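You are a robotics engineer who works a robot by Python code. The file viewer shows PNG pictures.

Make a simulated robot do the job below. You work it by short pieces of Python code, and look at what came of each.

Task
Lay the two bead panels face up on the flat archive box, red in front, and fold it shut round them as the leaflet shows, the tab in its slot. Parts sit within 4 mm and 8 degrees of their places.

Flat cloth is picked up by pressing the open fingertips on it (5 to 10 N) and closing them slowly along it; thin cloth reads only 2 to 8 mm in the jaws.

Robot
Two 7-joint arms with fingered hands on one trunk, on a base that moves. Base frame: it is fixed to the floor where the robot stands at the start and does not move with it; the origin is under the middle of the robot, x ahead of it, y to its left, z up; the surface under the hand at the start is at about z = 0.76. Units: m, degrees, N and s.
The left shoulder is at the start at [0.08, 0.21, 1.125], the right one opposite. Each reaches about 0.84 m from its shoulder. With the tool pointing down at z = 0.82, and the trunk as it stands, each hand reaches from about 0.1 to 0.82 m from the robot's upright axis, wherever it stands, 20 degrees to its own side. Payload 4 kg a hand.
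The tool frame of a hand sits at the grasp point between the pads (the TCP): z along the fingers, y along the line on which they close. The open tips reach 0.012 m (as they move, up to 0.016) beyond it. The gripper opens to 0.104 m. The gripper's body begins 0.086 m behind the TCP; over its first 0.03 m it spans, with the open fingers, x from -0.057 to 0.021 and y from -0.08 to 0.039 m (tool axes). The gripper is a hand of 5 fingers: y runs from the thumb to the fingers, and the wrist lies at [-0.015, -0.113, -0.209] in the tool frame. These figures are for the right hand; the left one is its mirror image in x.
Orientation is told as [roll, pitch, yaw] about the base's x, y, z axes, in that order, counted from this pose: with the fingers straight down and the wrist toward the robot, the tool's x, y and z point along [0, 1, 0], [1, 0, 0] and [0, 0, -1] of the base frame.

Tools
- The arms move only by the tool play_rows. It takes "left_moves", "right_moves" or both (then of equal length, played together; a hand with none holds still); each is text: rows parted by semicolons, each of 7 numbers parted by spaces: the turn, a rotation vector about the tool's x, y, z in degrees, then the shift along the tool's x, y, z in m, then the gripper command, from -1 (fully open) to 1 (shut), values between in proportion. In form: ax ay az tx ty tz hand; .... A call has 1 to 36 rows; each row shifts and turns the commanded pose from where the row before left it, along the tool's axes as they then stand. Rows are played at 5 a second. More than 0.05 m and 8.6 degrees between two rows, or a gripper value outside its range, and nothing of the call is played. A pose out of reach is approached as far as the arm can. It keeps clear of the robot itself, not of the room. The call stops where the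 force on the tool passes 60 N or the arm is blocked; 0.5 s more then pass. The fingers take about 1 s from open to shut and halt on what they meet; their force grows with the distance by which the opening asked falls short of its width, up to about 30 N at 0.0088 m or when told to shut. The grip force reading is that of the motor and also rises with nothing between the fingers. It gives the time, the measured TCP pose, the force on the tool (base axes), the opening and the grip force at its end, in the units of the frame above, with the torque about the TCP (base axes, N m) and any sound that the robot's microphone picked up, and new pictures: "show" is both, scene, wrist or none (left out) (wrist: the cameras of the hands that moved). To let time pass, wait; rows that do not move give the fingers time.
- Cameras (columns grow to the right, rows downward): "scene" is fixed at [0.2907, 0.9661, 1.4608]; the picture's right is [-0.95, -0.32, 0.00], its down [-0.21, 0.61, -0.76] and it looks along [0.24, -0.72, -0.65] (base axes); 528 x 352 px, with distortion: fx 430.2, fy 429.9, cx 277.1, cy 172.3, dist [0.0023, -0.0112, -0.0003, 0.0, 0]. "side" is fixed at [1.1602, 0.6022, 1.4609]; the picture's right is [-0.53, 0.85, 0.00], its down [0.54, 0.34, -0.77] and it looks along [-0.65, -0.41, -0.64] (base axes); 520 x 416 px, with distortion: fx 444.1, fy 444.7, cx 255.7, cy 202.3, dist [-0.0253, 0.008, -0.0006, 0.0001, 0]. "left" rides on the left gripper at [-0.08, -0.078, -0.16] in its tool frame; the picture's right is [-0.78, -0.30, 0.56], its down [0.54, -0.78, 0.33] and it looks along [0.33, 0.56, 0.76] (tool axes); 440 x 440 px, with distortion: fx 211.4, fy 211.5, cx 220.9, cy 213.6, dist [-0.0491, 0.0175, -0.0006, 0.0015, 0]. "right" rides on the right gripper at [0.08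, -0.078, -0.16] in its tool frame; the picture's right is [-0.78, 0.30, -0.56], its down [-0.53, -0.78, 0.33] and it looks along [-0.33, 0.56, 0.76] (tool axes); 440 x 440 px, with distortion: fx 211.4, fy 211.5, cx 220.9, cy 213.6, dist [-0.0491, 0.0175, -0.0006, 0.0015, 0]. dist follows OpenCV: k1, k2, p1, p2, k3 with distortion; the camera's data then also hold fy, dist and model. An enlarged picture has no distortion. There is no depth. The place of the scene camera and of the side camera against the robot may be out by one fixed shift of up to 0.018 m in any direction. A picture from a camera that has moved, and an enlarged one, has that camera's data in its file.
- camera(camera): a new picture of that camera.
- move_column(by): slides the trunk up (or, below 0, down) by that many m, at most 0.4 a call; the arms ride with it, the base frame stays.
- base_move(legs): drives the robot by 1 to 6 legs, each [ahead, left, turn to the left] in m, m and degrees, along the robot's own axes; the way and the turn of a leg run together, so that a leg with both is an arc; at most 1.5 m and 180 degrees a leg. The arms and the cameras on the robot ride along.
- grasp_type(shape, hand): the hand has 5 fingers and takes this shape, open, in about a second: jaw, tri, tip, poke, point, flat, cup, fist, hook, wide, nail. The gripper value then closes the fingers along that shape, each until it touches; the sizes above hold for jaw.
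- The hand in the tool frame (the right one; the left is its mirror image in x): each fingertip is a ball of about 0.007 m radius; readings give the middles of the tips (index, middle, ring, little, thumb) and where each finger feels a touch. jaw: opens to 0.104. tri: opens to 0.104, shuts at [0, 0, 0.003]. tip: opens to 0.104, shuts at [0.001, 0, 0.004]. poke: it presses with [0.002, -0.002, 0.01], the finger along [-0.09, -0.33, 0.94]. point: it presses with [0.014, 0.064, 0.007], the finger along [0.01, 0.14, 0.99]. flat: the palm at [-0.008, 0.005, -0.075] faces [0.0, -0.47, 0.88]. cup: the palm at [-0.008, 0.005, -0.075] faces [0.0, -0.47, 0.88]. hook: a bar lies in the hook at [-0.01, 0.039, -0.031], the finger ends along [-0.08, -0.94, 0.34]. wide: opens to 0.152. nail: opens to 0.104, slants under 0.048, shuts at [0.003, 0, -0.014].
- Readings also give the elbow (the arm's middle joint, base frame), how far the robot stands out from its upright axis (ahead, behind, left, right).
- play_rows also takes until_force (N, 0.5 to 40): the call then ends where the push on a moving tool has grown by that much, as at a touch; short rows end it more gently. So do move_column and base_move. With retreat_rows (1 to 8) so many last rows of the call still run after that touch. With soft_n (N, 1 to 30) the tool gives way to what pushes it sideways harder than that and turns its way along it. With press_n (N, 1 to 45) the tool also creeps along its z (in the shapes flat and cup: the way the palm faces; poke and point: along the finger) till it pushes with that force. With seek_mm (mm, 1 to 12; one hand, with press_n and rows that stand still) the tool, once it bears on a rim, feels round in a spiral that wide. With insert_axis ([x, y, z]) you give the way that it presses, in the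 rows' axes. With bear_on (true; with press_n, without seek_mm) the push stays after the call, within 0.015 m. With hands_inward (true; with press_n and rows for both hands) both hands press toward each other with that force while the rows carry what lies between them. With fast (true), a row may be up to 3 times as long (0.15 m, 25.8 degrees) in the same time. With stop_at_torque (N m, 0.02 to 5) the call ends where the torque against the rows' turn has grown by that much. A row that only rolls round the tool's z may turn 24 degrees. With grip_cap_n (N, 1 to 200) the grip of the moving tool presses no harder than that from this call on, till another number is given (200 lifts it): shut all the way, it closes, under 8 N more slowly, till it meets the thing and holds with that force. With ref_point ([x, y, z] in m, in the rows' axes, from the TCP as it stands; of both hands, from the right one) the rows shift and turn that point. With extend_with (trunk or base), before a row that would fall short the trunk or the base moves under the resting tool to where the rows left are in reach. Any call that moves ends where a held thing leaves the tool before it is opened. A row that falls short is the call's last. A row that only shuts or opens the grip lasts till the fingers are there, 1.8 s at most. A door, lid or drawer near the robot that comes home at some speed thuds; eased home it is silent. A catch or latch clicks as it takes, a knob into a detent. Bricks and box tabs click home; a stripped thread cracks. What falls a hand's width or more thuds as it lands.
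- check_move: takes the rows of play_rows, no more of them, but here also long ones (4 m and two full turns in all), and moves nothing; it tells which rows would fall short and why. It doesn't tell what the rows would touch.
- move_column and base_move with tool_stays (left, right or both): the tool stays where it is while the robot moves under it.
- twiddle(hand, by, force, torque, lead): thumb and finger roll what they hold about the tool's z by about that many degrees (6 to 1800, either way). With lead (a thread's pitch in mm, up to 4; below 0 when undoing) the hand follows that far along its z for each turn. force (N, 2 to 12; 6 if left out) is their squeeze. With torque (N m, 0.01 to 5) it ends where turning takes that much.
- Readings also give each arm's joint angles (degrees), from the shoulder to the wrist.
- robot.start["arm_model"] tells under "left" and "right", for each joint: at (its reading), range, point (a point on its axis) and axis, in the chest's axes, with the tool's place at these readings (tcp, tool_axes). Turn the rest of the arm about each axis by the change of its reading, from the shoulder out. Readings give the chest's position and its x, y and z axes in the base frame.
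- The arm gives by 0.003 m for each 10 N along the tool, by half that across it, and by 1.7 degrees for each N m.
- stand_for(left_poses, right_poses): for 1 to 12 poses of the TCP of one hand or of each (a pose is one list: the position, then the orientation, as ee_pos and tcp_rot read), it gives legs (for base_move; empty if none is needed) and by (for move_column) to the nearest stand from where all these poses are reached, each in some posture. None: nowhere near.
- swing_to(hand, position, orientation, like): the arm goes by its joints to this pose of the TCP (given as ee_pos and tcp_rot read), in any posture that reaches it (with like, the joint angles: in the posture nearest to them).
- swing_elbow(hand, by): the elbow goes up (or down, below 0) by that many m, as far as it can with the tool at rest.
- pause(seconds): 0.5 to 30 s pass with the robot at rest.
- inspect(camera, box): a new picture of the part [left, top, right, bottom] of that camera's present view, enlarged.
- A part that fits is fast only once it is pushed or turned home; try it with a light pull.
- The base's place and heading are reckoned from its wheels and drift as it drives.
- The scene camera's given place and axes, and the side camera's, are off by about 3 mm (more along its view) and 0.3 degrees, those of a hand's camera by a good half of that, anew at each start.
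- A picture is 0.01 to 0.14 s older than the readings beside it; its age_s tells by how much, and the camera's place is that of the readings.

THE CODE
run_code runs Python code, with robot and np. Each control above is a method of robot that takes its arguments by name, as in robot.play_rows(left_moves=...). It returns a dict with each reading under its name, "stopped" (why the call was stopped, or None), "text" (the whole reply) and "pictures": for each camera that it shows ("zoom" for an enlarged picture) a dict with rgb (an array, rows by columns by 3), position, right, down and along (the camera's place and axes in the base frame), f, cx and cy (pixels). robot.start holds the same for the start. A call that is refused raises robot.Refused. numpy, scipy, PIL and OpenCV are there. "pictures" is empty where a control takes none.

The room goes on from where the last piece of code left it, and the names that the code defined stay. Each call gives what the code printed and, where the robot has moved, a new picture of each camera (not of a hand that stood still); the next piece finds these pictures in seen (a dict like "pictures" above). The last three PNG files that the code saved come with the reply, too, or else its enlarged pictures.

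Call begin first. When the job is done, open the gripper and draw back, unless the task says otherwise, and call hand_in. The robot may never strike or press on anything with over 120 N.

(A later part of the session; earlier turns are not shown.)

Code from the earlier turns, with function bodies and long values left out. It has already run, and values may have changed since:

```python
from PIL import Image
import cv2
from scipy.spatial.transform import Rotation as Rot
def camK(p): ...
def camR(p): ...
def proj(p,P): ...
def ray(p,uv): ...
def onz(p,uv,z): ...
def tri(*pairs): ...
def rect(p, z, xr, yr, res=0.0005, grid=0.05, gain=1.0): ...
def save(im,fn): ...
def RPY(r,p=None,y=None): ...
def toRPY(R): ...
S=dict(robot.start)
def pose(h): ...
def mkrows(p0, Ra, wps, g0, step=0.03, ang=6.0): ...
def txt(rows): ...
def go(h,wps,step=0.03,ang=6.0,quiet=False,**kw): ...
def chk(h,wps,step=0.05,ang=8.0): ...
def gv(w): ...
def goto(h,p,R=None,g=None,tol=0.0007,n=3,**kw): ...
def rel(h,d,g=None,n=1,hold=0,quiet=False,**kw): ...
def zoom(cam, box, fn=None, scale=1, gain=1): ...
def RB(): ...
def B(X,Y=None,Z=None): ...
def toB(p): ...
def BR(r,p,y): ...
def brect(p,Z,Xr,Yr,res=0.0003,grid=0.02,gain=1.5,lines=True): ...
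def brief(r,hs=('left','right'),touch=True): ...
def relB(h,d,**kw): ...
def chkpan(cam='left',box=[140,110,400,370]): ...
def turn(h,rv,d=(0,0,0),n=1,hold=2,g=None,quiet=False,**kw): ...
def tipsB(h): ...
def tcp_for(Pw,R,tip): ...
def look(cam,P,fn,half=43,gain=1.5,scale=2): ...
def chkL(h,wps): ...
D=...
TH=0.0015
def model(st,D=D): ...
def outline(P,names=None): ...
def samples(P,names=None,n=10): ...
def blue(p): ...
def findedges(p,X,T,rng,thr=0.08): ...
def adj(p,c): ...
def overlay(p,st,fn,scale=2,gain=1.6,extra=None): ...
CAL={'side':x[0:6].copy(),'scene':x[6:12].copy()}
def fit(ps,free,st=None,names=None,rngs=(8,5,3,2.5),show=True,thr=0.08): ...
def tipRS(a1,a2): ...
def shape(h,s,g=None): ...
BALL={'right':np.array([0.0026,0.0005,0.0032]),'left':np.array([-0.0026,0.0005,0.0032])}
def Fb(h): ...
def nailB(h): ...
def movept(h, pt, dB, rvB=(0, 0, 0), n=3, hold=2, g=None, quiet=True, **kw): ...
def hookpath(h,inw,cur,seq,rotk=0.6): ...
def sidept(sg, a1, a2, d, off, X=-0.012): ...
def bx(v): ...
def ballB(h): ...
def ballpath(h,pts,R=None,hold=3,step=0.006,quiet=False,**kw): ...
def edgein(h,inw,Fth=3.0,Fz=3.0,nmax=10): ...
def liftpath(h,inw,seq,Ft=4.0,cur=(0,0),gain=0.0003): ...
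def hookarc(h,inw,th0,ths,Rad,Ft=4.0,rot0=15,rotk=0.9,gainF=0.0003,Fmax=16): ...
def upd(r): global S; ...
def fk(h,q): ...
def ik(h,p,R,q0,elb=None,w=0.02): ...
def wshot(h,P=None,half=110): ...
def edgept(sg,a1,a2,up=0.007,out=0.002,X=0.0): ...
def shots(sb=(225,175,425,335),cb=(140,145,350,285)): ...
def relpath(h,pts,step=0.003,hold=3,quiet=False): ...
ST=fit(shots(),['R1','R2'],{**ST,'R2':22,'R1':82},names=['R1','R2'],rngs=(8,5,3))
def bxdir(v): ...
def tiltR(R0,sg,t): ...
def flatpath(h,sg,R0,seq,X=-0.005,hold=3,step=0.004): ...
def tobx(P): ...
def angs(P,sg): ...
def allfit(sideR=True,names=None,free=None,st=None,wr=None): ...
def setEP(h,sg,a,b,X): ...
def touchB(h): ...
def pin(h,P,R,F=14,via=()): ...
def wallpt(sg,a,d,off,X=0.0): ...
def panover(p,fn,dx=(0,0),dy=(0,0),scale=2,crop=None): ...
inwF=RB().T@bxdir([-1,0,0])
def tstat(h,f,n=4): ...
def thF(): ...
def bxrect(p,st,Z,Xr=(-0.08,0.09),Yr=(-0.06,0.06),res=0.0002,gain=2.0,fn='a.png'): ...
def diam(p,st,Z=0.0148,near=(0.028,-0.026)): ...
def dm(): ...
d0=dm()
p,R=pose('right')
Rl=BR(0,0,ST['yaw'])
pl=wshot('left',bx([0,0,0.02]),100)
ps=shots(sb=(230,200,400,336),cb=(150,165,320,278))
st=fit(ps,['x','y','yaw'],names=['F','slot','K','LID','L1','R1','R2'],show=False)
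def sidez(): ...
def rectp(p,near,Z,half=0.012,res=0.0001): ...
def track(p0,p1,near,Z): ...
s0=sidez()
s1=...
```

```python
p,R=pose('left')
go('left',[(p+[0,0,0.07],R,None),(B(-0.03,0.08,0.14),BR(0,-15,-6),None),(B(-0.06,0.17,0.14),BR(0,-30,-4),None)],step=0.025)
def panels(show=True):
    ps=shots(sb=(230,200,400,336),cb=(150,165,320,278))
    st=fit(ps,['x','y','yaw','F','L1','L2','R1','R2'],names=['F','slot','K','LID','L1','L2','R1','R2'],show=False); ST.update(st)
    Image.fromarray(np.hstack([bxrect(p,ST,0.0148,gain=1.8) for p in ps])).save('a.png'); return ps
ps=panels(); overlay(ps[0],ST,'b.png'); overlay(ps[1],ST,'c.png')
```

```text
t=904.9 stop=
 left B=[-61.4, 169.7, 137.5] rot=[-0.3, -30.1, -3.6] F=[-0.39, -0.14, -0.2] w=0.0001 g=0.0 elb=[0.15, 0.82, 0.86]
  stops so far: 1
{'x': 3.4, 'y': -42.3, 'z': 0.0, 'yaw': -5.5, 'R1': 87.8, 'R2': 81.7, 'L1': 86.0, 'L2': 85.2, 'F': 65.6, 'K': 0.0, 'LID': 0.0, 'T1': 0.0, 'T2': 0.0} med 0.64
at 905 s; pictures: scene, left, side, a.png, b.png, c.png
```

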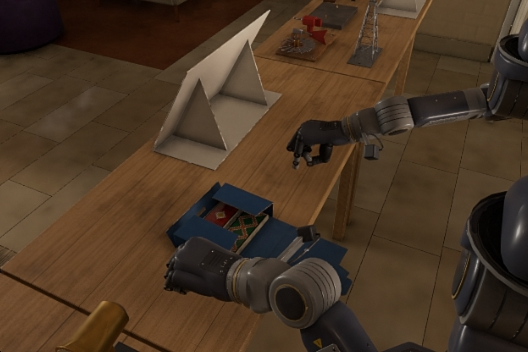

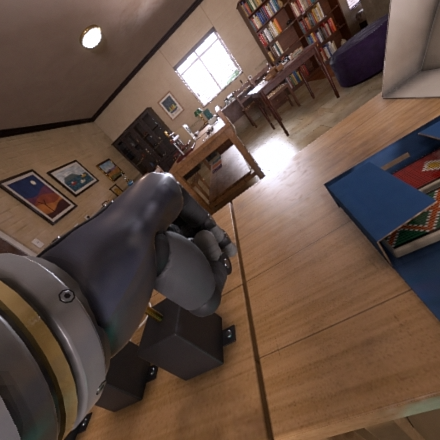

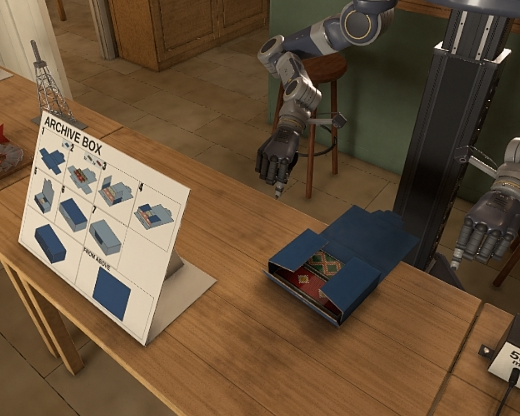

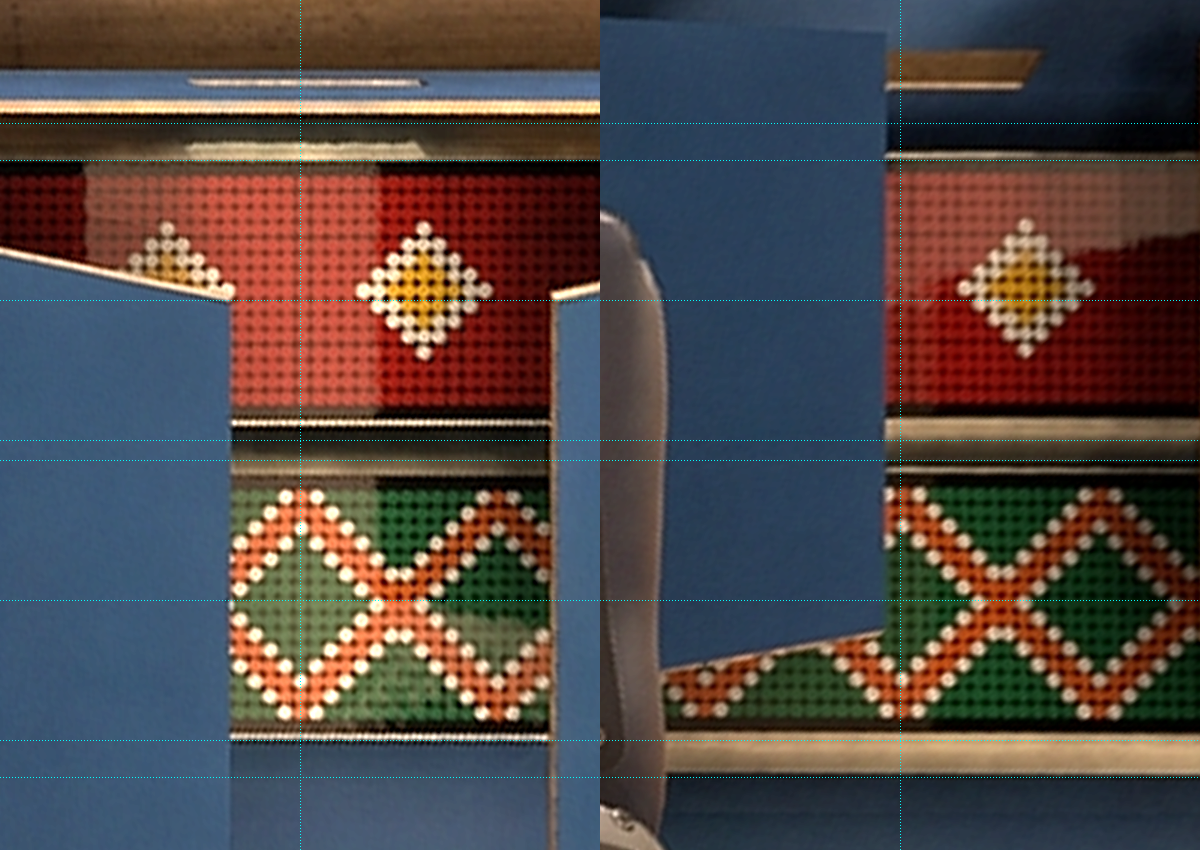

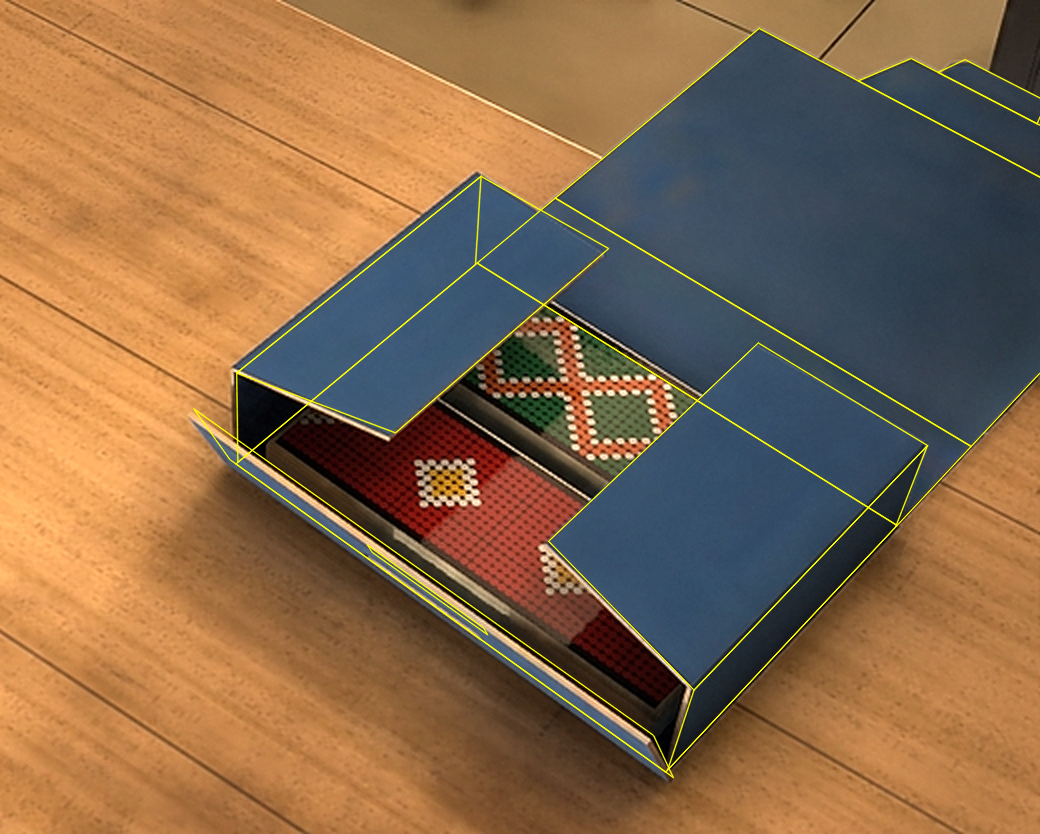

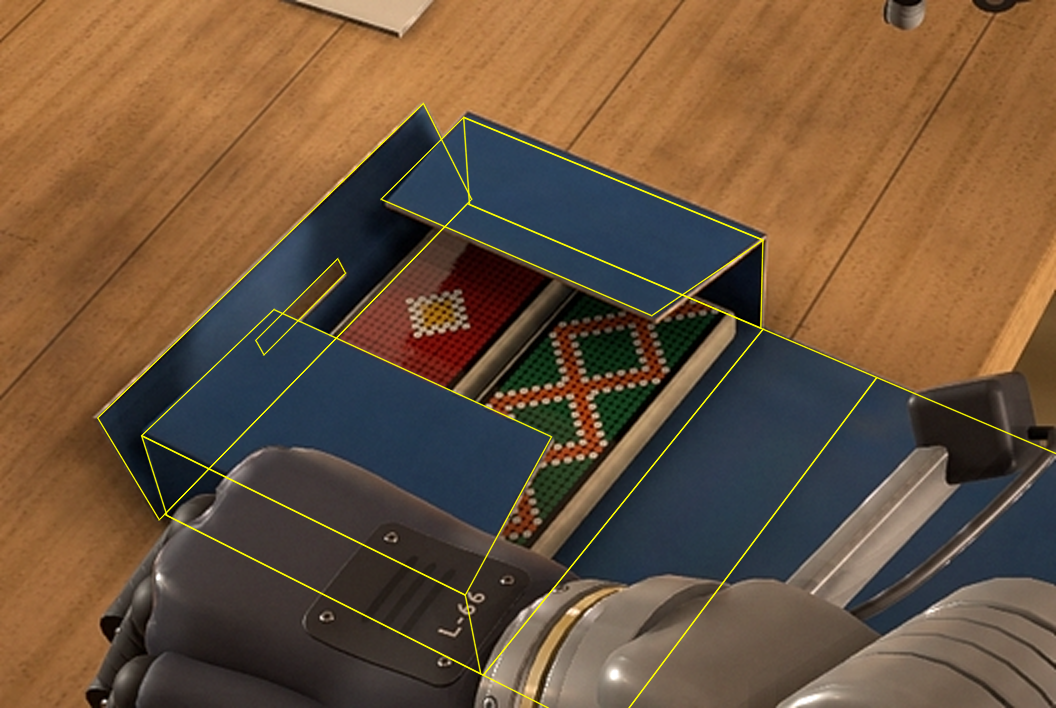

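```python
Rl=BR(0,0,ST['yaw'])
ballpath('left',[B(0.0,0.06,0.14),bx([0.069,0.0,0.09]),bx([0.069,0.0,0.04])],Rl,step=0.025,quiet=True)
s0=sidez()
goto('left',tcp_for(bx([0.068,0.0,0.026]),Rl,BALL['left']),Rl)
goto('left',tcp_for(bx([0.0668,0.0,0.0195]),Rl,BALL['left']),Rl,n=1)
def bb(h='left'): return (tobx(pose(h)[0]+pose(h)[1]@BALL[h])*1000).round(1)
s1=sidez(); print(bb(),track(s0,s1,(0.032,-0.029),0.0148),track(s0,s1,(0.056,-0.030),0.054))
Image.fromarray(np.clip(s1['rgb']*1.6,0,255).astype(np.uint8)).resize((1040,834),Image.LANCZOS).save('a.png')
pl=wshot('left',bx([0.04,0,0.02]),100); Image.fromarray(np.clip(pl['rgb']*1.6,0,255).astype(np.uint8)).resize((880,880),Image.LANCZOS).save('b.png')
```

```text
t=911.2 stop=
 left B=[71.8, -46.4, 27.2] rot=[-0.1, -0.4, -5.4] F=[-0.23, 0.28, 1.4] w=0.0001 g=0.0 elb=[0.39, 0.67, 0.95]
  stops so far: 1
t=912.3 stop=
 left B=[70.7, -45.9, 23.9] rot=[-0.1, -0.3, -5.9] F=[-0.61, 0.04, 0.6] w=0.0001 g=0.0 elb=[0.39, 0.68, 0.95]
   touch(B) [[74.1, -52.4, 14.8], None, None, None, None]
  stops so far: 1
[67.6  0.3 20.7] [ 7.   -2.3   0.24] [-3.   -1.1   0.18]
at 912 s; pictures: scene, left, side, a.png, b.png
```

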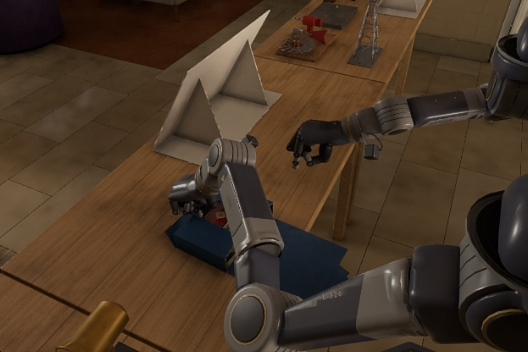

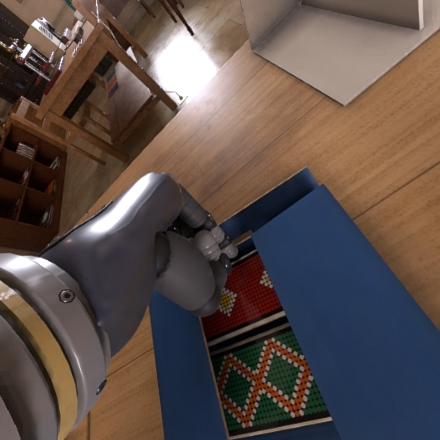

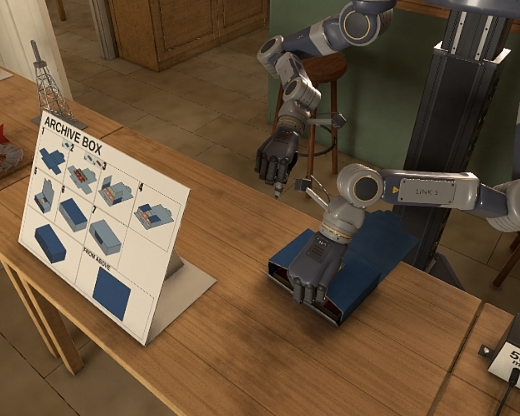

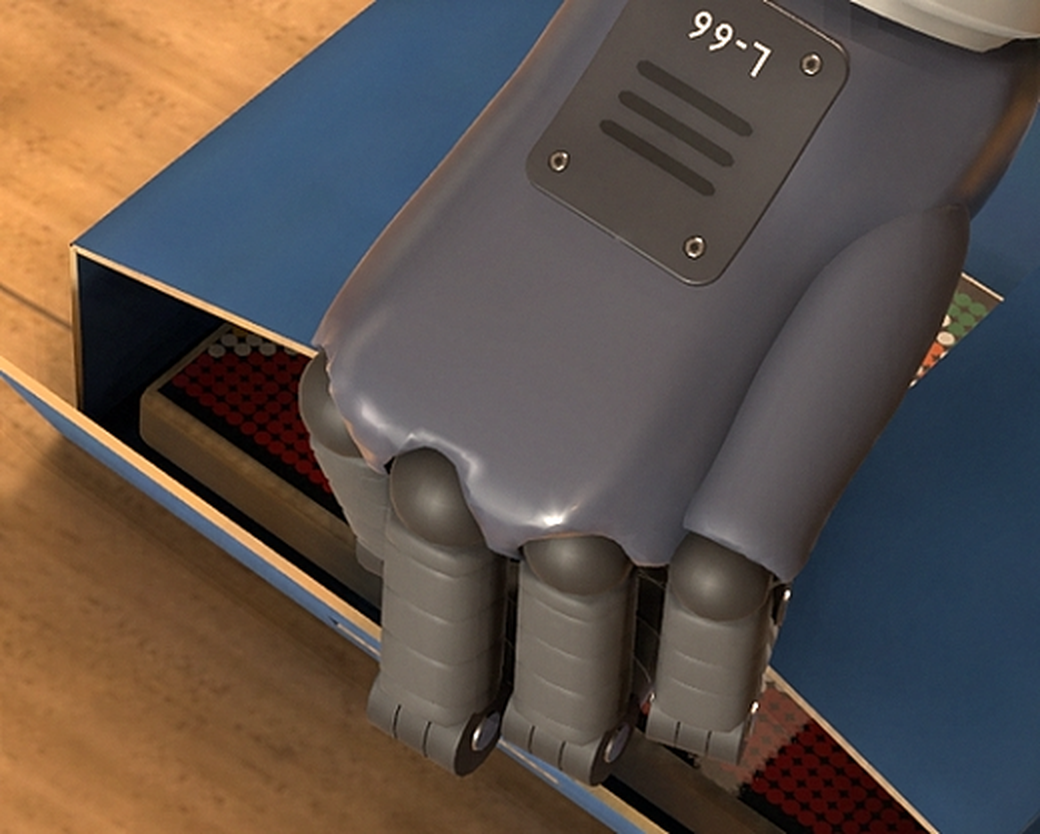

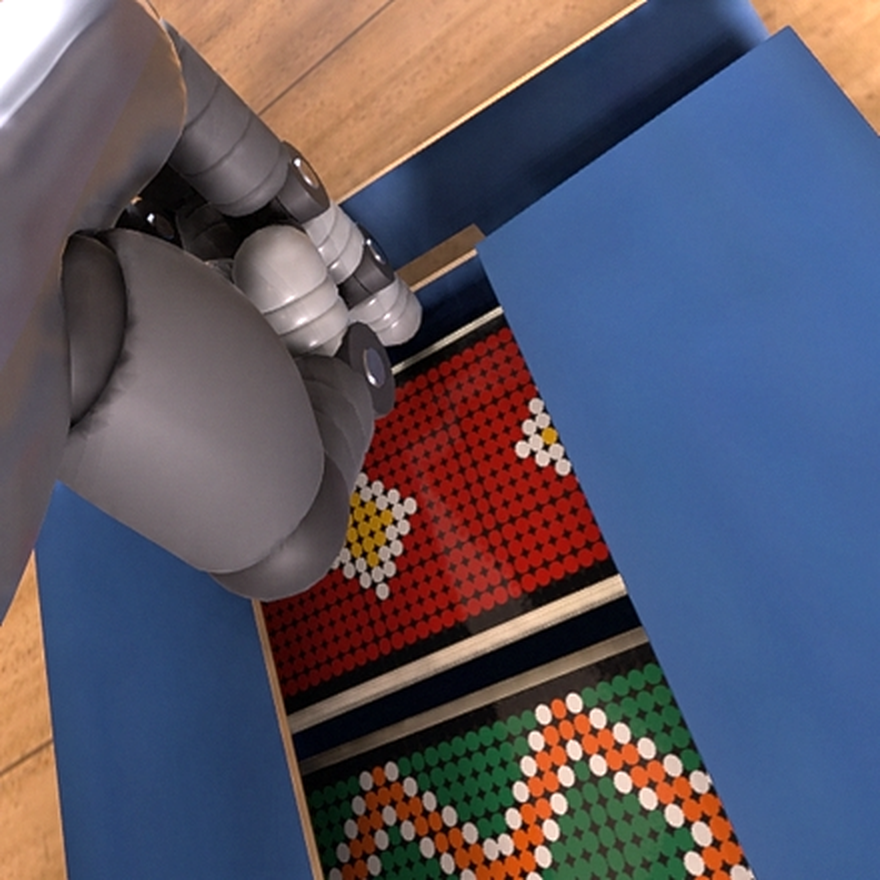

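```python
def track2(p0,p1,near,Z,h=0.007,m=0.005):
    T=rectp(p0,near,Z,h); I=rectp(p1,near,Z,h+m); mm=cv2.matchTemplate(I,T,cv2.TM_CCOEFF_NORMED); _,v,_,l=cv2.minMaxLoc(mm); c=(mm.shape[0]-1)/2
    return np.array([-(l[1]-c)*0.1,-(l[0]-c)*0.1,round(v,2)])
s0=s1
for i in range(12):
    relB('left',inwF*0.0008+[0,0,-0.0002 if bb()[2]>19.5 else 0],hold=2,quiet=True)
    s1=sidez(); d=track2(s0,s1,(0.052,-0.075),0.0148); e=track2(s0,s1,(0.063,-0.087),0.045)
    print(Fb('left').round(2),bb(),d,e)
    if d[0]-e[0]<-1.5: break
```

```text
[-0.09 -0.32  0.02] [66.3  0.9 18.5] [0.05 0.05 0.99] [-0.05 -0.05  1.  ]
[-0.21 -0.16  0.32] [66.4  0.8 18.6] [0.05 0.05 0.99] [-0.05 -0.05  1.  ]
[-0.17  0.17  0.27] [63.1 -0.2 19.6] [0.05 0.05 0.99] [-0.05 -0.05  1.  ]
[-0.19 -0.66 -0.03] [63.2 -0.2 19.7] [0.05 0.05 0.99] [-0.05 -0.05  1.  ]
[-0.11  0.08  0.18] [64.2 -0.9 18.1] [0.05 0.05 0.99] [-0.05 -0.05  1.  ]
[0.04 0.27 0.05] [63.8 -1.2 18.4] [0.05 0.05 0.99] [-0.05 -0.05  1.  ]
[ 0.19 -0.21  0.37] [62.5 -0.4 18.7] [-0.05  0.15  0.99] [-0.05 -0.05  1.  ]
[ 0.43 -0.01  0.29] [61.  -0.5 17.8] [-0.35  0.65  0.98] [-0.05  0.05  1.  ]
[ 0.02 -0.41  0.82] [59.6  1.5 19.3] [-0.95  0.85  0.98] [-0.15  0.05  1.  ]
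[0.62 0.15 0.9 ] [59.   1.  19.6] [-2.15  1.15  0.98] [-0.25  0.05  1.  ]
at 920 s; pictures: scene, left, side, 998_zoom.png, 1001_zoom.png, 1004_zoom.png
```

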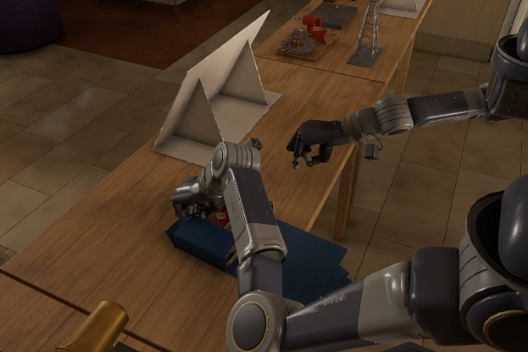

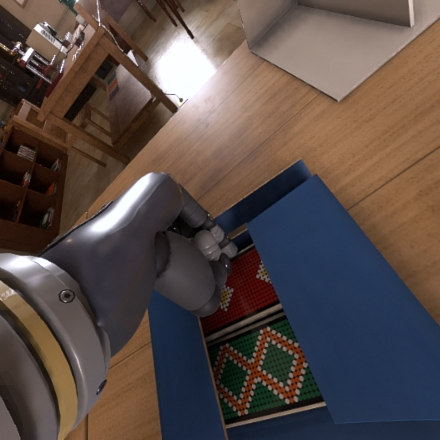

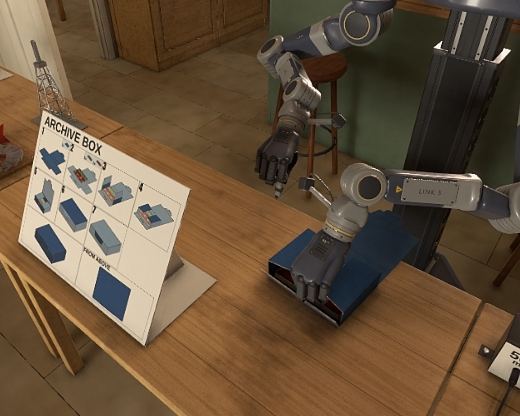

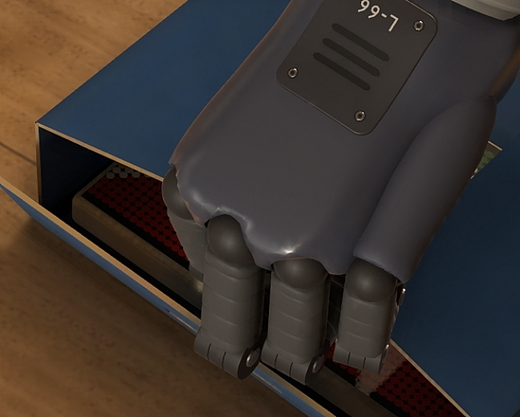

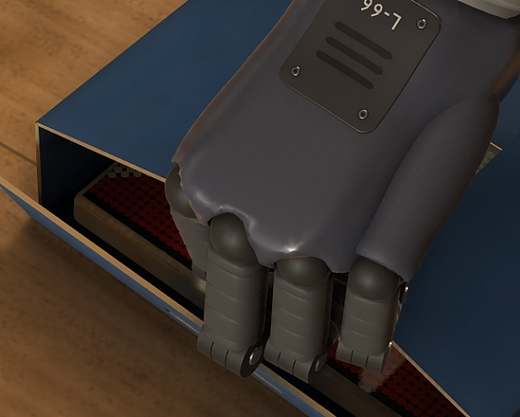

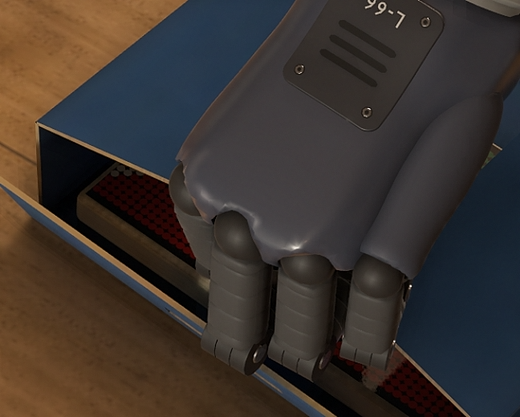

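```python
p,R=pose('left')
go('left',[(p+bxdir([0.003,0,0.006]),R,None),(p+[0,0,0.08],R,None),(B(-0.0,0.08,0.14),BR(0,-15,-6),None),(B(-0.06,0.17,0.14),BR(0,-30,-4),None)],step=0.025)
ps=panels()
```

```text
t=923.1 stop=
 left B=[-61.4, 168.2, 141.1] rot=[-0.3, -29.9, -3.8] F=[-0.34, -0.64, -0.8] w=0.0001 g=0.2 elb=[0.15, 0.81, 0.87]
  stops so far: 1
{'x': 3.6, 'y': -42.4, 'z': 0.0, 'yaw': -5.5, 'R1': 88.1, 'R2': 81.3, 'L1': 85.8, 'L2': 85.1, 'F': 63.0, 'K': 0.0, 'LID': 0.0, 'T1': 0.0, 'T2': 0.0} med 0.71
at 923 s; pictures: scene, left, side, a.png
```

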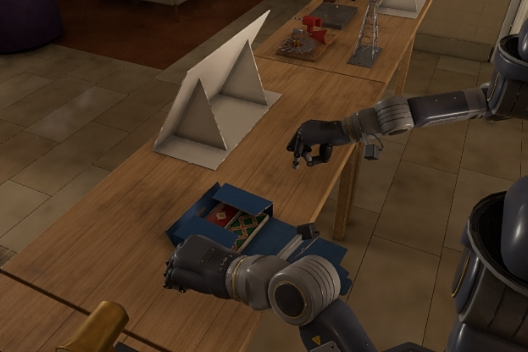

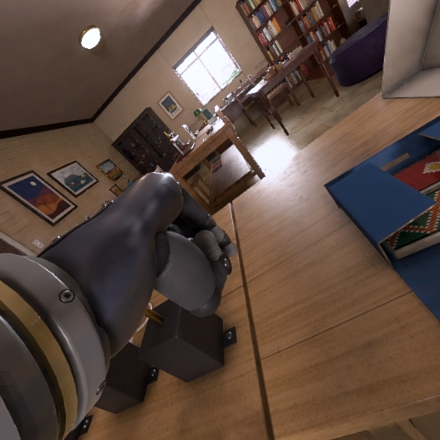

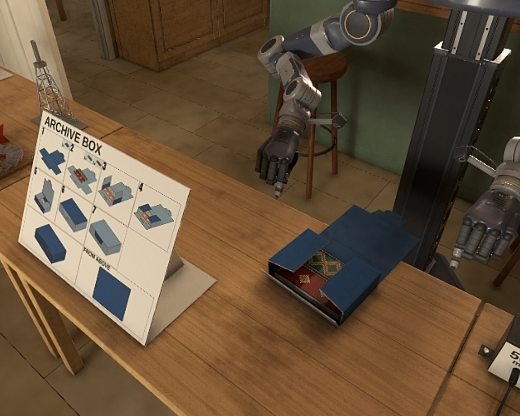

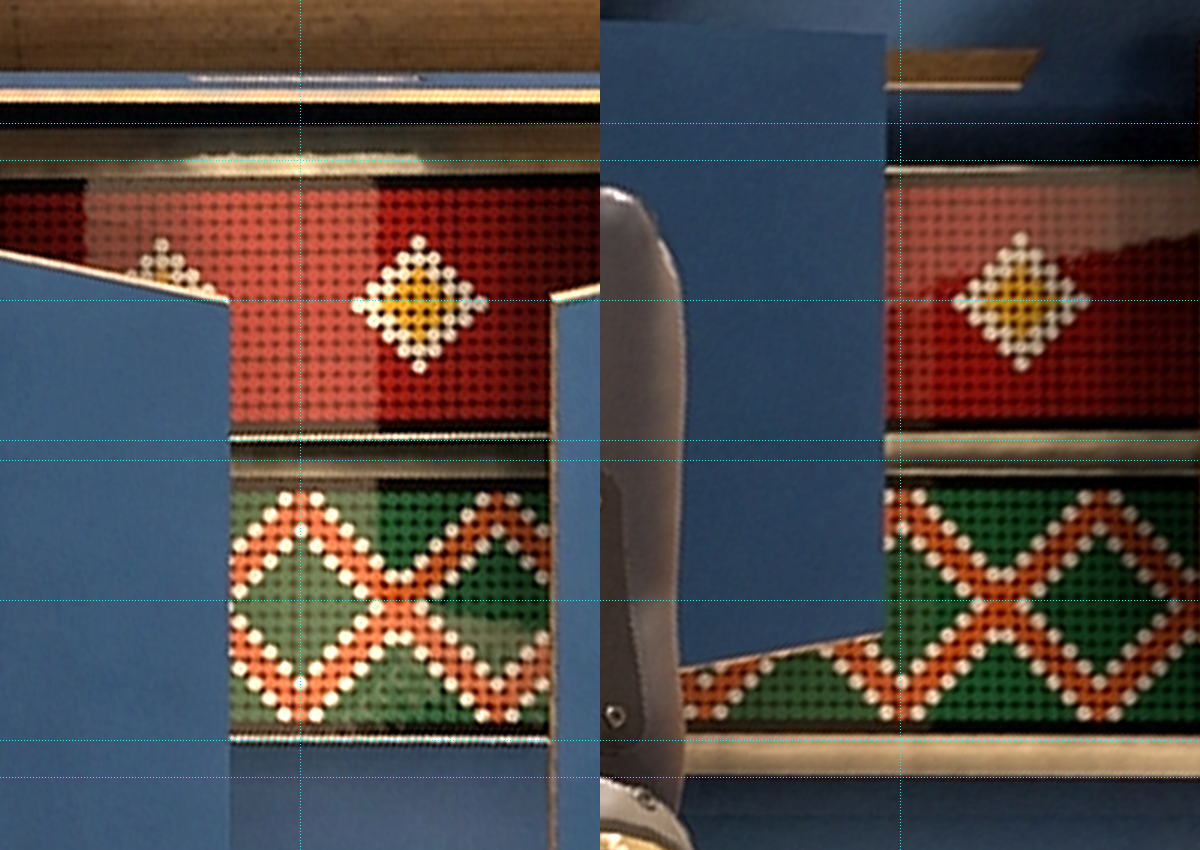

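```python
for uv in ((280,0),(598,157)): print(toB(onz(ps[0],(uv[0]/2,uv[1]/2),0.76)).round(3))
print(S['trunk travel left (down, up)'])
def lidpt(k,l,d,off,Y=0.0):
    K,A=np.radians(k),np.radians(k+l)
    o=D['a']+D['bw']*np.cos(K)+d*np.cos(A)+off*np.sin(A); z=TH+D['bw']*np.sin(K)+d*np.sin(A)-off*np.cos(A)
    return bx([-o,Y,z])
Rr=BR(68,0,ST['yaw']-8)
corn=np.array([[x,y,z] for x in (-0.058,0.023) for y in (-0.055,0.041) for z in (-0.045,-0.129)])
seq=[(0,0),(5,5),(12,12),(22,18),(35,20),(50,20),(65,20),(80,20),(90,22),(90,50)]
wps=[]
for k,l in seq:
    P=tcp_for(lidpt(k,l,0.108,0.012,-0.076),Rr,BALL['right']); wps.append((P,Rr,None))
    c=np.array([toB(P+Rr@v) for v in corn]); bad=c[(c[:,0]>-0.155)]
    print(k,l,toB(P).round(3),'minZ over table',bad[:,2].min().round(3) if len(bad) else None,'maxY(box)',max(tobx(P+Rr@v)[1] for v in corn).round(3))
P0=wps[0][0]
pre=[(B(-0.15,-0.25,0.10),BR(30,-10,0),None),(P0+bxdir([0,-0.06,0.04]),Rr,None),(P0+bxdir([0,-0.06,-0.01]),Rr,None),(P0+[0,0,-0.01],Rr,None)]
chk('right',pre+wps)
```

```text
[-0.148 -0.269  0.   ]
[-0.147 -0.118  0.   ]
[-0.496, 0.344]
0 0 [-0.224 -0.101 -0.012] minZ over table None maxY(box) -0.105
5 5 [-0.225 -0.101  0.011] minZ over table None maxY(box) -0.105
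12 12 [-0.219 -0.101  0.043] minZ over table None maxY(box) -0.105
22 18 [-0.203 -0.103  0.078] minZ over table None maxY(box) -0.105
35 20 [-0.18  -0.105  0.109] minZ over table 0.072 maxY(box) -0.105
50 20 [-0.148 -0.108  0.134] minZ over table 0.097 maxY(box) -0.105
65 20 [-0.111 -0.112  0.149] minZ over table 0.112 maxY(box) -0.105
80 20 [-0.071 -0.115  0.155] minZ over table 0.118 maxY(box) -0.105
90 22 [-0.041 -0.118  0.152] minZ over table 0.115 maxY(box) -0.105
90 50 [ 0.005 -0.123  0.126] minZ over table 0.089 maxY(box) -0.105
right hand would fall short: row 10, 11, 12, 13, 14 (row 10: joint 1, 3 at its end (1 is at the shoulder); short by 0.006 m and 2.0 degrees; another posture of the arm reaches the last pose; with extend_with the robot looks for a place from which the rows are in reach)
right fingertips at the last pose, as now bent (base frame): [[0.587, 0.32, 0.886], [0.567, 0.274, 0.894], [0.559, 0.262, 0.882], [0.555, 0.252, 0.874], [0.571, 0.284, 0.906]]
at 923 s; pictures: scene, side
```

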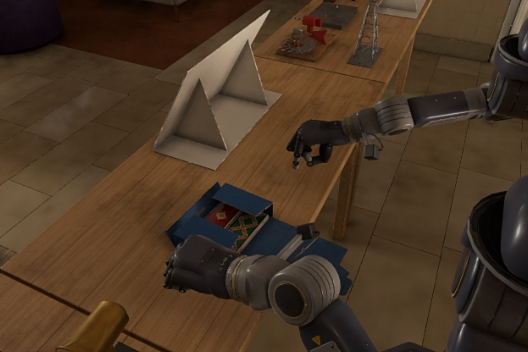

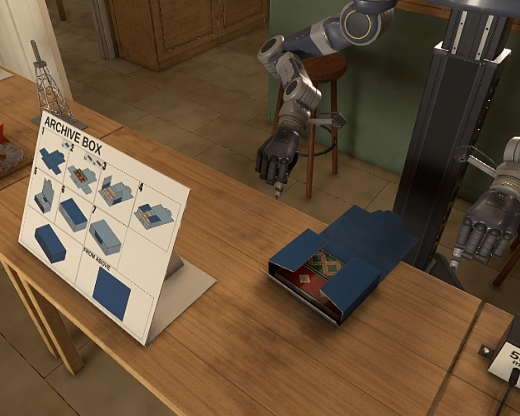

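```python
c=adj(robot.camera(camera='side')['pictures']['side'],CAL['side'])
Image.fromarray(np.clip(c['rgb']*1.6,0,255).astype(np.uint8)).resize((1040,832),Image.LANCZOS).save('a.png')
for uv in ((311,199),(265,181),(337,168),(345,152),(402,177),(515,230)): print(uv,onz(c,uv,0).round(2))
print(S['stands out'],S['robot x, y, heading'])
c2=adj(robot.camera(camera='scene')['pictures']['scene'],CAL['scene'])
Image.fromarray(np.clip(c2['rgb']*2,0,255).astype(np.uint8)).resize((1056,704),Image.LANCZOS).save('b.png')
```

```text
(311, 199) [-0.48 -0.1   0.  ]
(265, 181) [-0.49 -0.38  0.  ]
(337, 168) [-0.81 -0.1   0.  ]
(345, 152) [-0.98 -0.12  0.  ]
(402, 177) [-0.92  0.24  0.  ]
(515, 230) [-0.8   0.84  0.  ]
[0.512, 0.27, 0.435, 0.542] [0.0452, 0.4585, -6.8]
at 923 s; pictures: a.png, b.png
```

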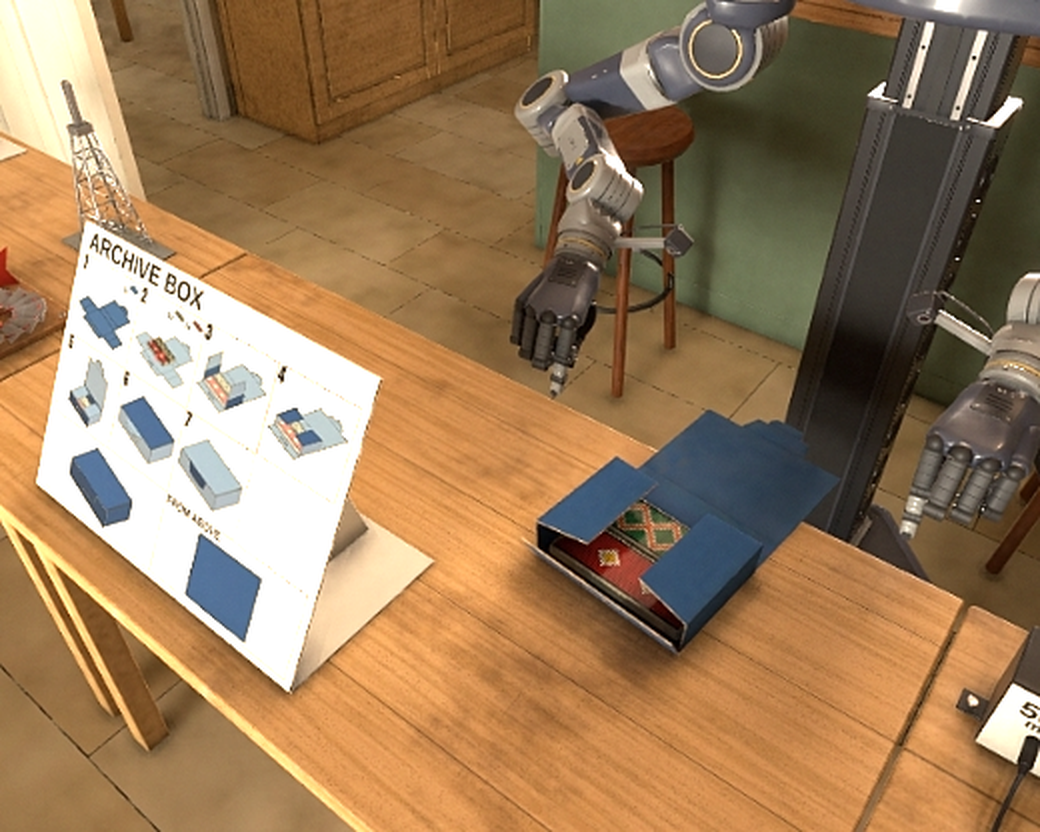

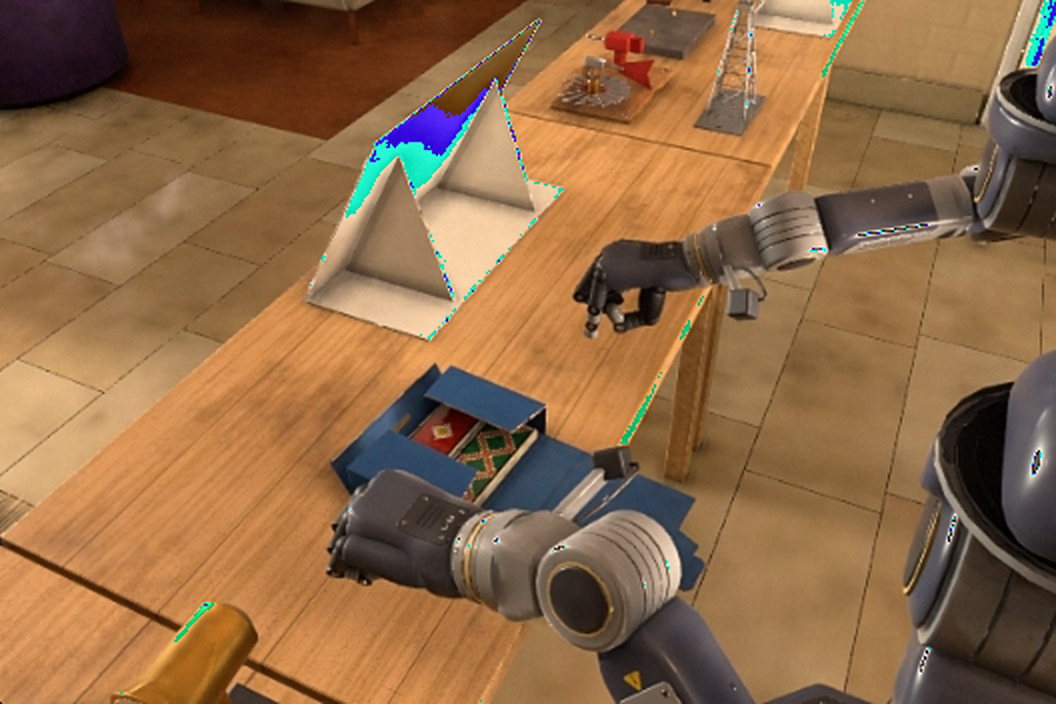

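```python
print(onz(c,(497,285),0).round(2))
r=upd(robot.base_move(legs=[[-0.10,0,0]])); brief(r); print(S['robot x, y, heading'])
pre=[(B(-0.19,-0.25,0.08),BR(30,-10,0),None),(P0+bxdir([0,-0.06,0.04]),Rr,None),(P0+bxdir([0,-0.06,-0.01]),Rr,None),(P0+[0,0,-0.01],Rr,None)]
chk('right',pre+wps)
Rl=BR(-42,-5,ST['yaw']-8); Ph=bx([0.0,0.085,0.054])
chk('left',[(tcp_for(Ph+[0,0,0.05],Rl,BALL['left']),Rl,None),(tcp_for(Ph,Rl,BALL['left']),Rl,None)])
P=tcp_for(Ph,Rl,BALL['left']); print('wrist',toB(P+Rl@np.array([0.015,-0.113,-0.209])).round(3),'cam',tobx(P+Rl@np.array([-0.08,-0.078,-0.16])).round(3))
```

```text
[-0.39  0.82  0.  ]
t=924.8 stop=
 left B=[-159.7, 169.6, 138.7] rot=[-0.2, -29.8, -3.7] F=[-0.34, 0.37, 1.1] w=0.0001 g=0.0 elb=[0.05, 0.83, 0.86]
 right B=[-185.2, -219.2, 86.4] rot=[0.2, -25.0, 15.0] F=[-0.11, -0.92, 0.1] w=0.0000 g=0.0 elb=[-0.03, 0.0, 0.96]
  stops so far: 1
[-0.0562, 0.4699, -6.5]
every row is in reach
right fingertips at the last pose, as now bent (base frame): [[0.586, 0.32, 0.887], [0.565, 0.274, 0.896], [0.558, 0.262, 0.884], [0.554, 0.252, 0.875], [0.57, 0.284, 0.907]]
every row is in reach
left fingertips at the last pose, as now bent (base frame): [[0.611, 0.479, 0.815], [0.617, 0.521, 0.845], [0.62, 0.539, 0.84], [0.624, 0.552, 0.837], [0.613, 0.507, 0.85]]
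wrist [-0.074  0.222  0.189] cam [-0.085  0.149  0.22 ]
at 925 s; pictures: scene, right, left, side
```

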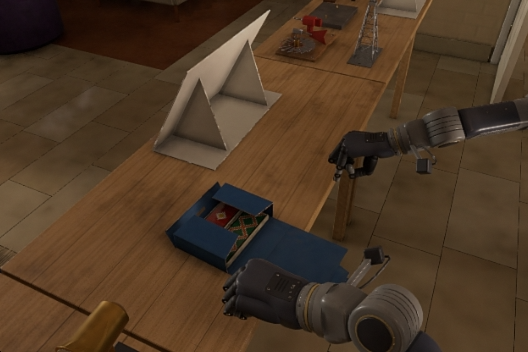

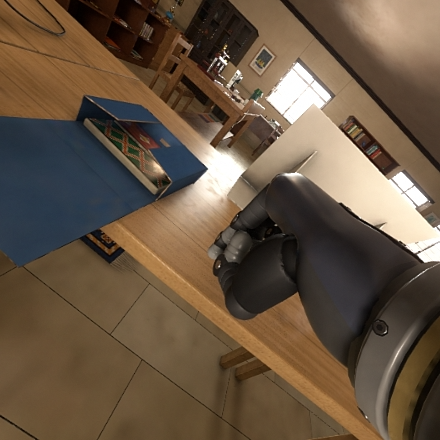

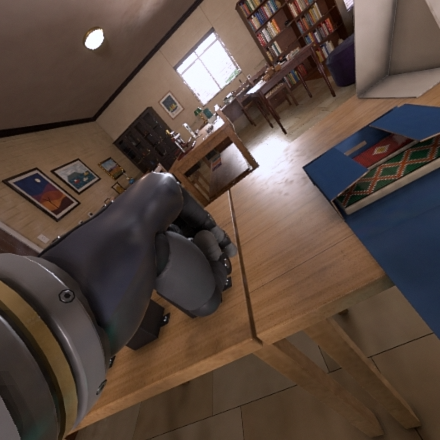

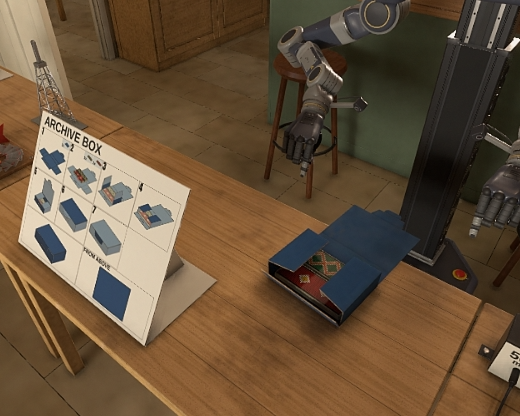

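```python
ps=shots(sb=(230,200,400,336),cb=(150,165,320,278))
st=fit(ps,['x','y','yaw','L1','L2','R1','R2'],names=['K','LID','T1','L1','L2','R1','R2'],show=False); ST.update(st)
for h in ('left','right'):
    w=wshot(h,bx([-0.05,0,0.02]),110); fit([w],['x','y','z'],names=['K','LID','L1','L2','R1','R2'],show=False)
Rl=BR(-38,-12,ST['yaw']-2); Ph=bx([-0.002,0.0855,0.0535])
ballpath('left',[Ph+bxdir([-0.03,0.03,0.07]),Ph+[0,0,0.012]],Rl,step=0.02)
a=adj(look('side',Ph,'a.png',43,1.3),CAL['side']); b=adj(look('scene',Ph,'b.png',44,1.8),CAL['scene'])
p,R=pose('left'); print(proj(a,p+R@BALL['left'])*2,proj(b,p+R@BALL['left'])*2)
```

```text
{'x': 3.7, 'y': -42.2, 'z': 0.0, 'yaw': -5.5, 'R1': 87.4, 'R2': 82.3, 'L1': 85.9, 'L2': 84.9, 'F': 63.0, 'K': 0.0, 'LID': 0.0, 'T1': 0.0, 'T2': 0.0} med 0.42
{'x': 4.8, 'y': -44.5, 'z': 1.0, 'yaw': -5.5, 'R1': 87.4, 'R2': 82.3, 'L1': 85.9, 'L2': 84.9, 'F': 63.0, 'K': 0.0, 'LID': 0.0, 'T1': 0.0, 'T2': 0.0} med 0.79
{'x': 4.0, 'y': -42.5, 'z': 0.9, 'yaw': -5.5, 'R1': 87.4, 'R2': 82.3, 'L1': 85.9, 'L2': 84.9, 'F': 63.0, 'K': 0.0, 'LID': 0.0, 'T1': 0.0, 'T2': 0.0} med 0.82
t=928.5 stop=
 left B=[11.9, 49.2, 68.8] rot=[-37.8, -12.2, -7.7] F=[0.12, -0.41, -0.12] w=0.0001 g=0.0 elb=[0.24, 0.8, 0.93]
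  stops so far: 1
   ball [12.6 45.8 67.9]
[604.32616891 384.56708102] [463.3043885  360.59453728]
at 929 s; pictures: scene, left, side, a.png, b.png
```

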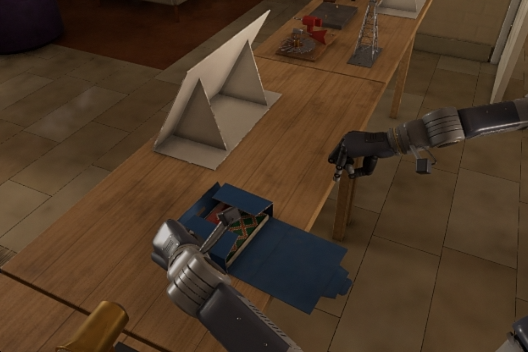

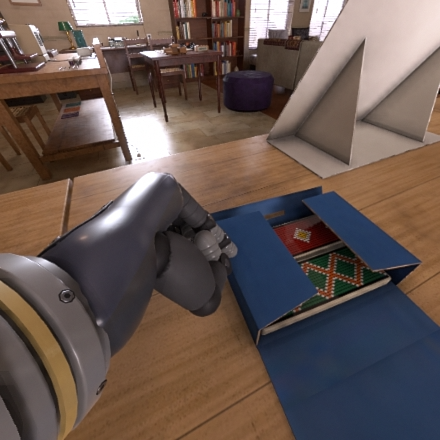

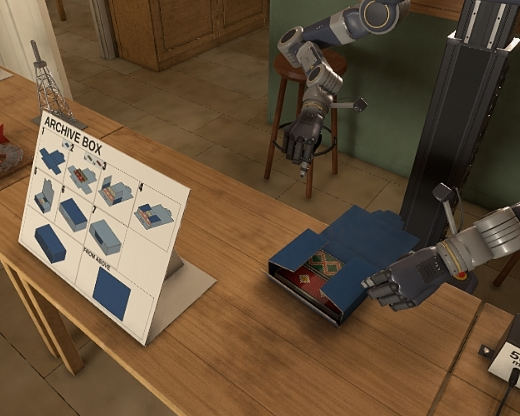

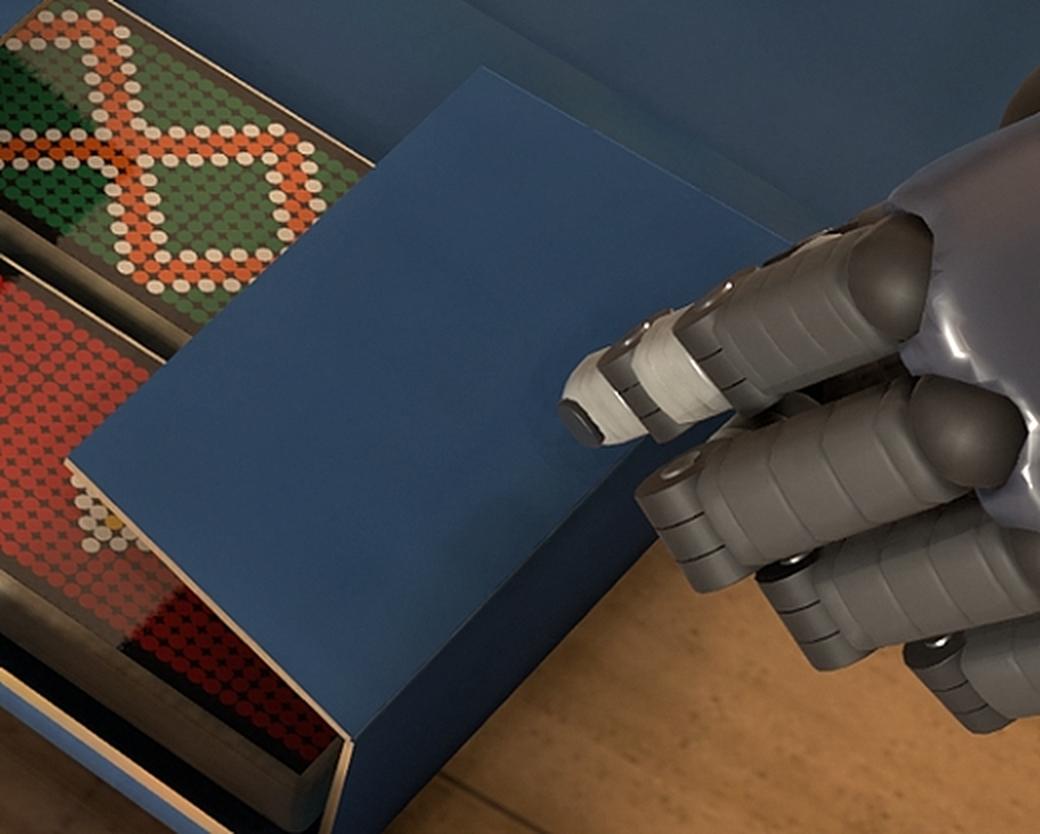

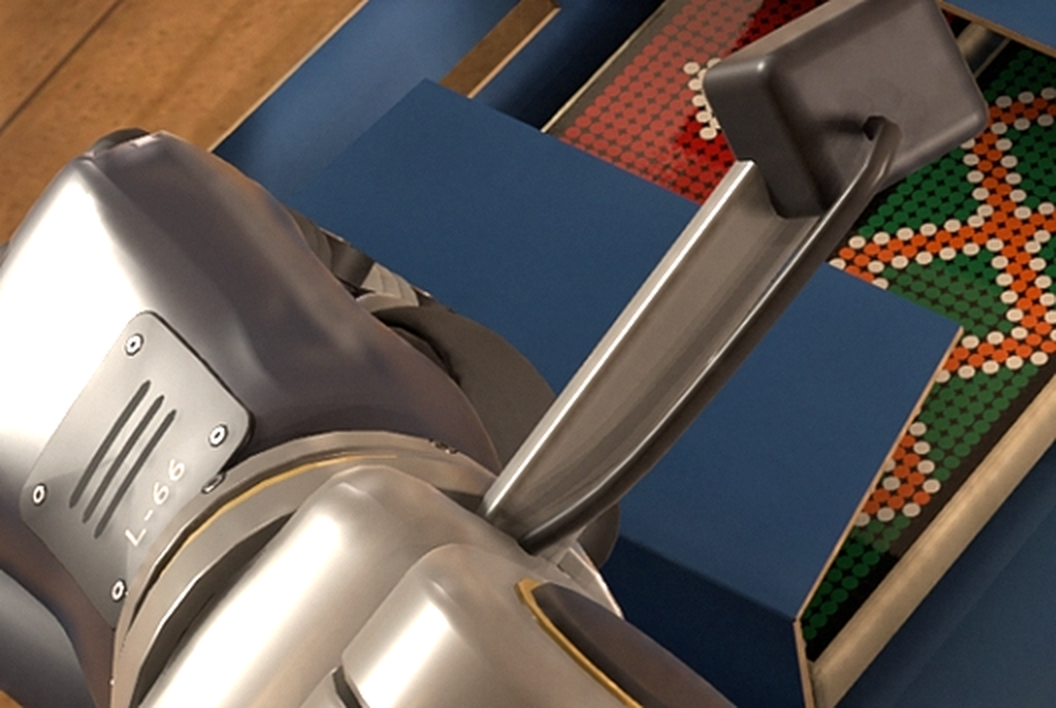

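```python
goto('left',tcp_for(bx([-0.002,0.0855,0.060]),Rl,BALL['left']),Rl); print(bb())
r=relB('left',[0,0,-0.012],n=12,hold=0,until_force=3.0,quiet=True)
for i in range(3):
    relB('left',[0,0,-np.clip((4.5-Fb('left')[2])*0.0003,-0.0005,0.001)],hold=3,quiet=True); print(bb(),Fb('left').round(2))
go('right',pre[:3],step=0.025)
goto('right',pre[3][0],Rr,step=0.01)
print(bb('right'),tipsB('right').round(1))
ps=shots(sb=(230,150,460,335),cb=(150,165,400,331)); st=fit(ps,['x','y','yaw','L1','L2'],names=['K','LID','T1','L1','L2','R1','R2'])
```

```text
t=930.6 stop=
 left B=[11.9, 45.5, 61.4] rot=[-37.8, -11.8, -7.6] F=[0.57, 0.36, -0.5] w=0.0001 g=0.1 elb=[0.24, 0.79, 0.92]
  stops so far: 1
[-0.1 84.1 60.5]
[-1.3 83.2 53.9] [-0.06 -0.04  1.21]
[-1.6 83.1 54.4] [-0.78 -0.14  3.1 ]
[-1.2 82.9 53.9] [ 0.98 -0.01  4.38]
t=940.1 stop=
 right B=[-232.8, -161.3, -22.0] rot=[67.9, -0.1, -13.6] F=[-1.02, 0.1, 0.1] w=0.0000 g=0.1 elb=[0.0, -0.01, 0.98]
  stops so far: 1
t=944.1 stop=
 right B=[-223.9, -100.6, -21.8] rot=[68.5, -0.1, -13.7] F=[-0.1, -0.01, 0.0] w=0.0000 g=0.1 elb=[-0.02, 0.03, 0.92]
  stops so far: 1
[-219.8  -76.2  -20.6] [[-223.3  -96.9  -21.1]
 [-239.1 -144.9  -13.1]
 [-244.9 -158.1  -25.2]
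 [-248.9 -168.4  -33.8]
 [-235.6 -134.9   -1.4]]
{'x': 3.8, 'y': -42.2, 'z': 0.0, 'yaw': -5.5, 'R1': 87.4, 'R2': 82.3, 'L1': 87.8, 'L2': 86.1, 'F': 63.0, 'K': 0.0, 'LID': 0.0, 'T1': 0.0, 'T2': 0.0} med 0.39
at 944 s; pictures: scene, right, left, side, a.png, b.png
```

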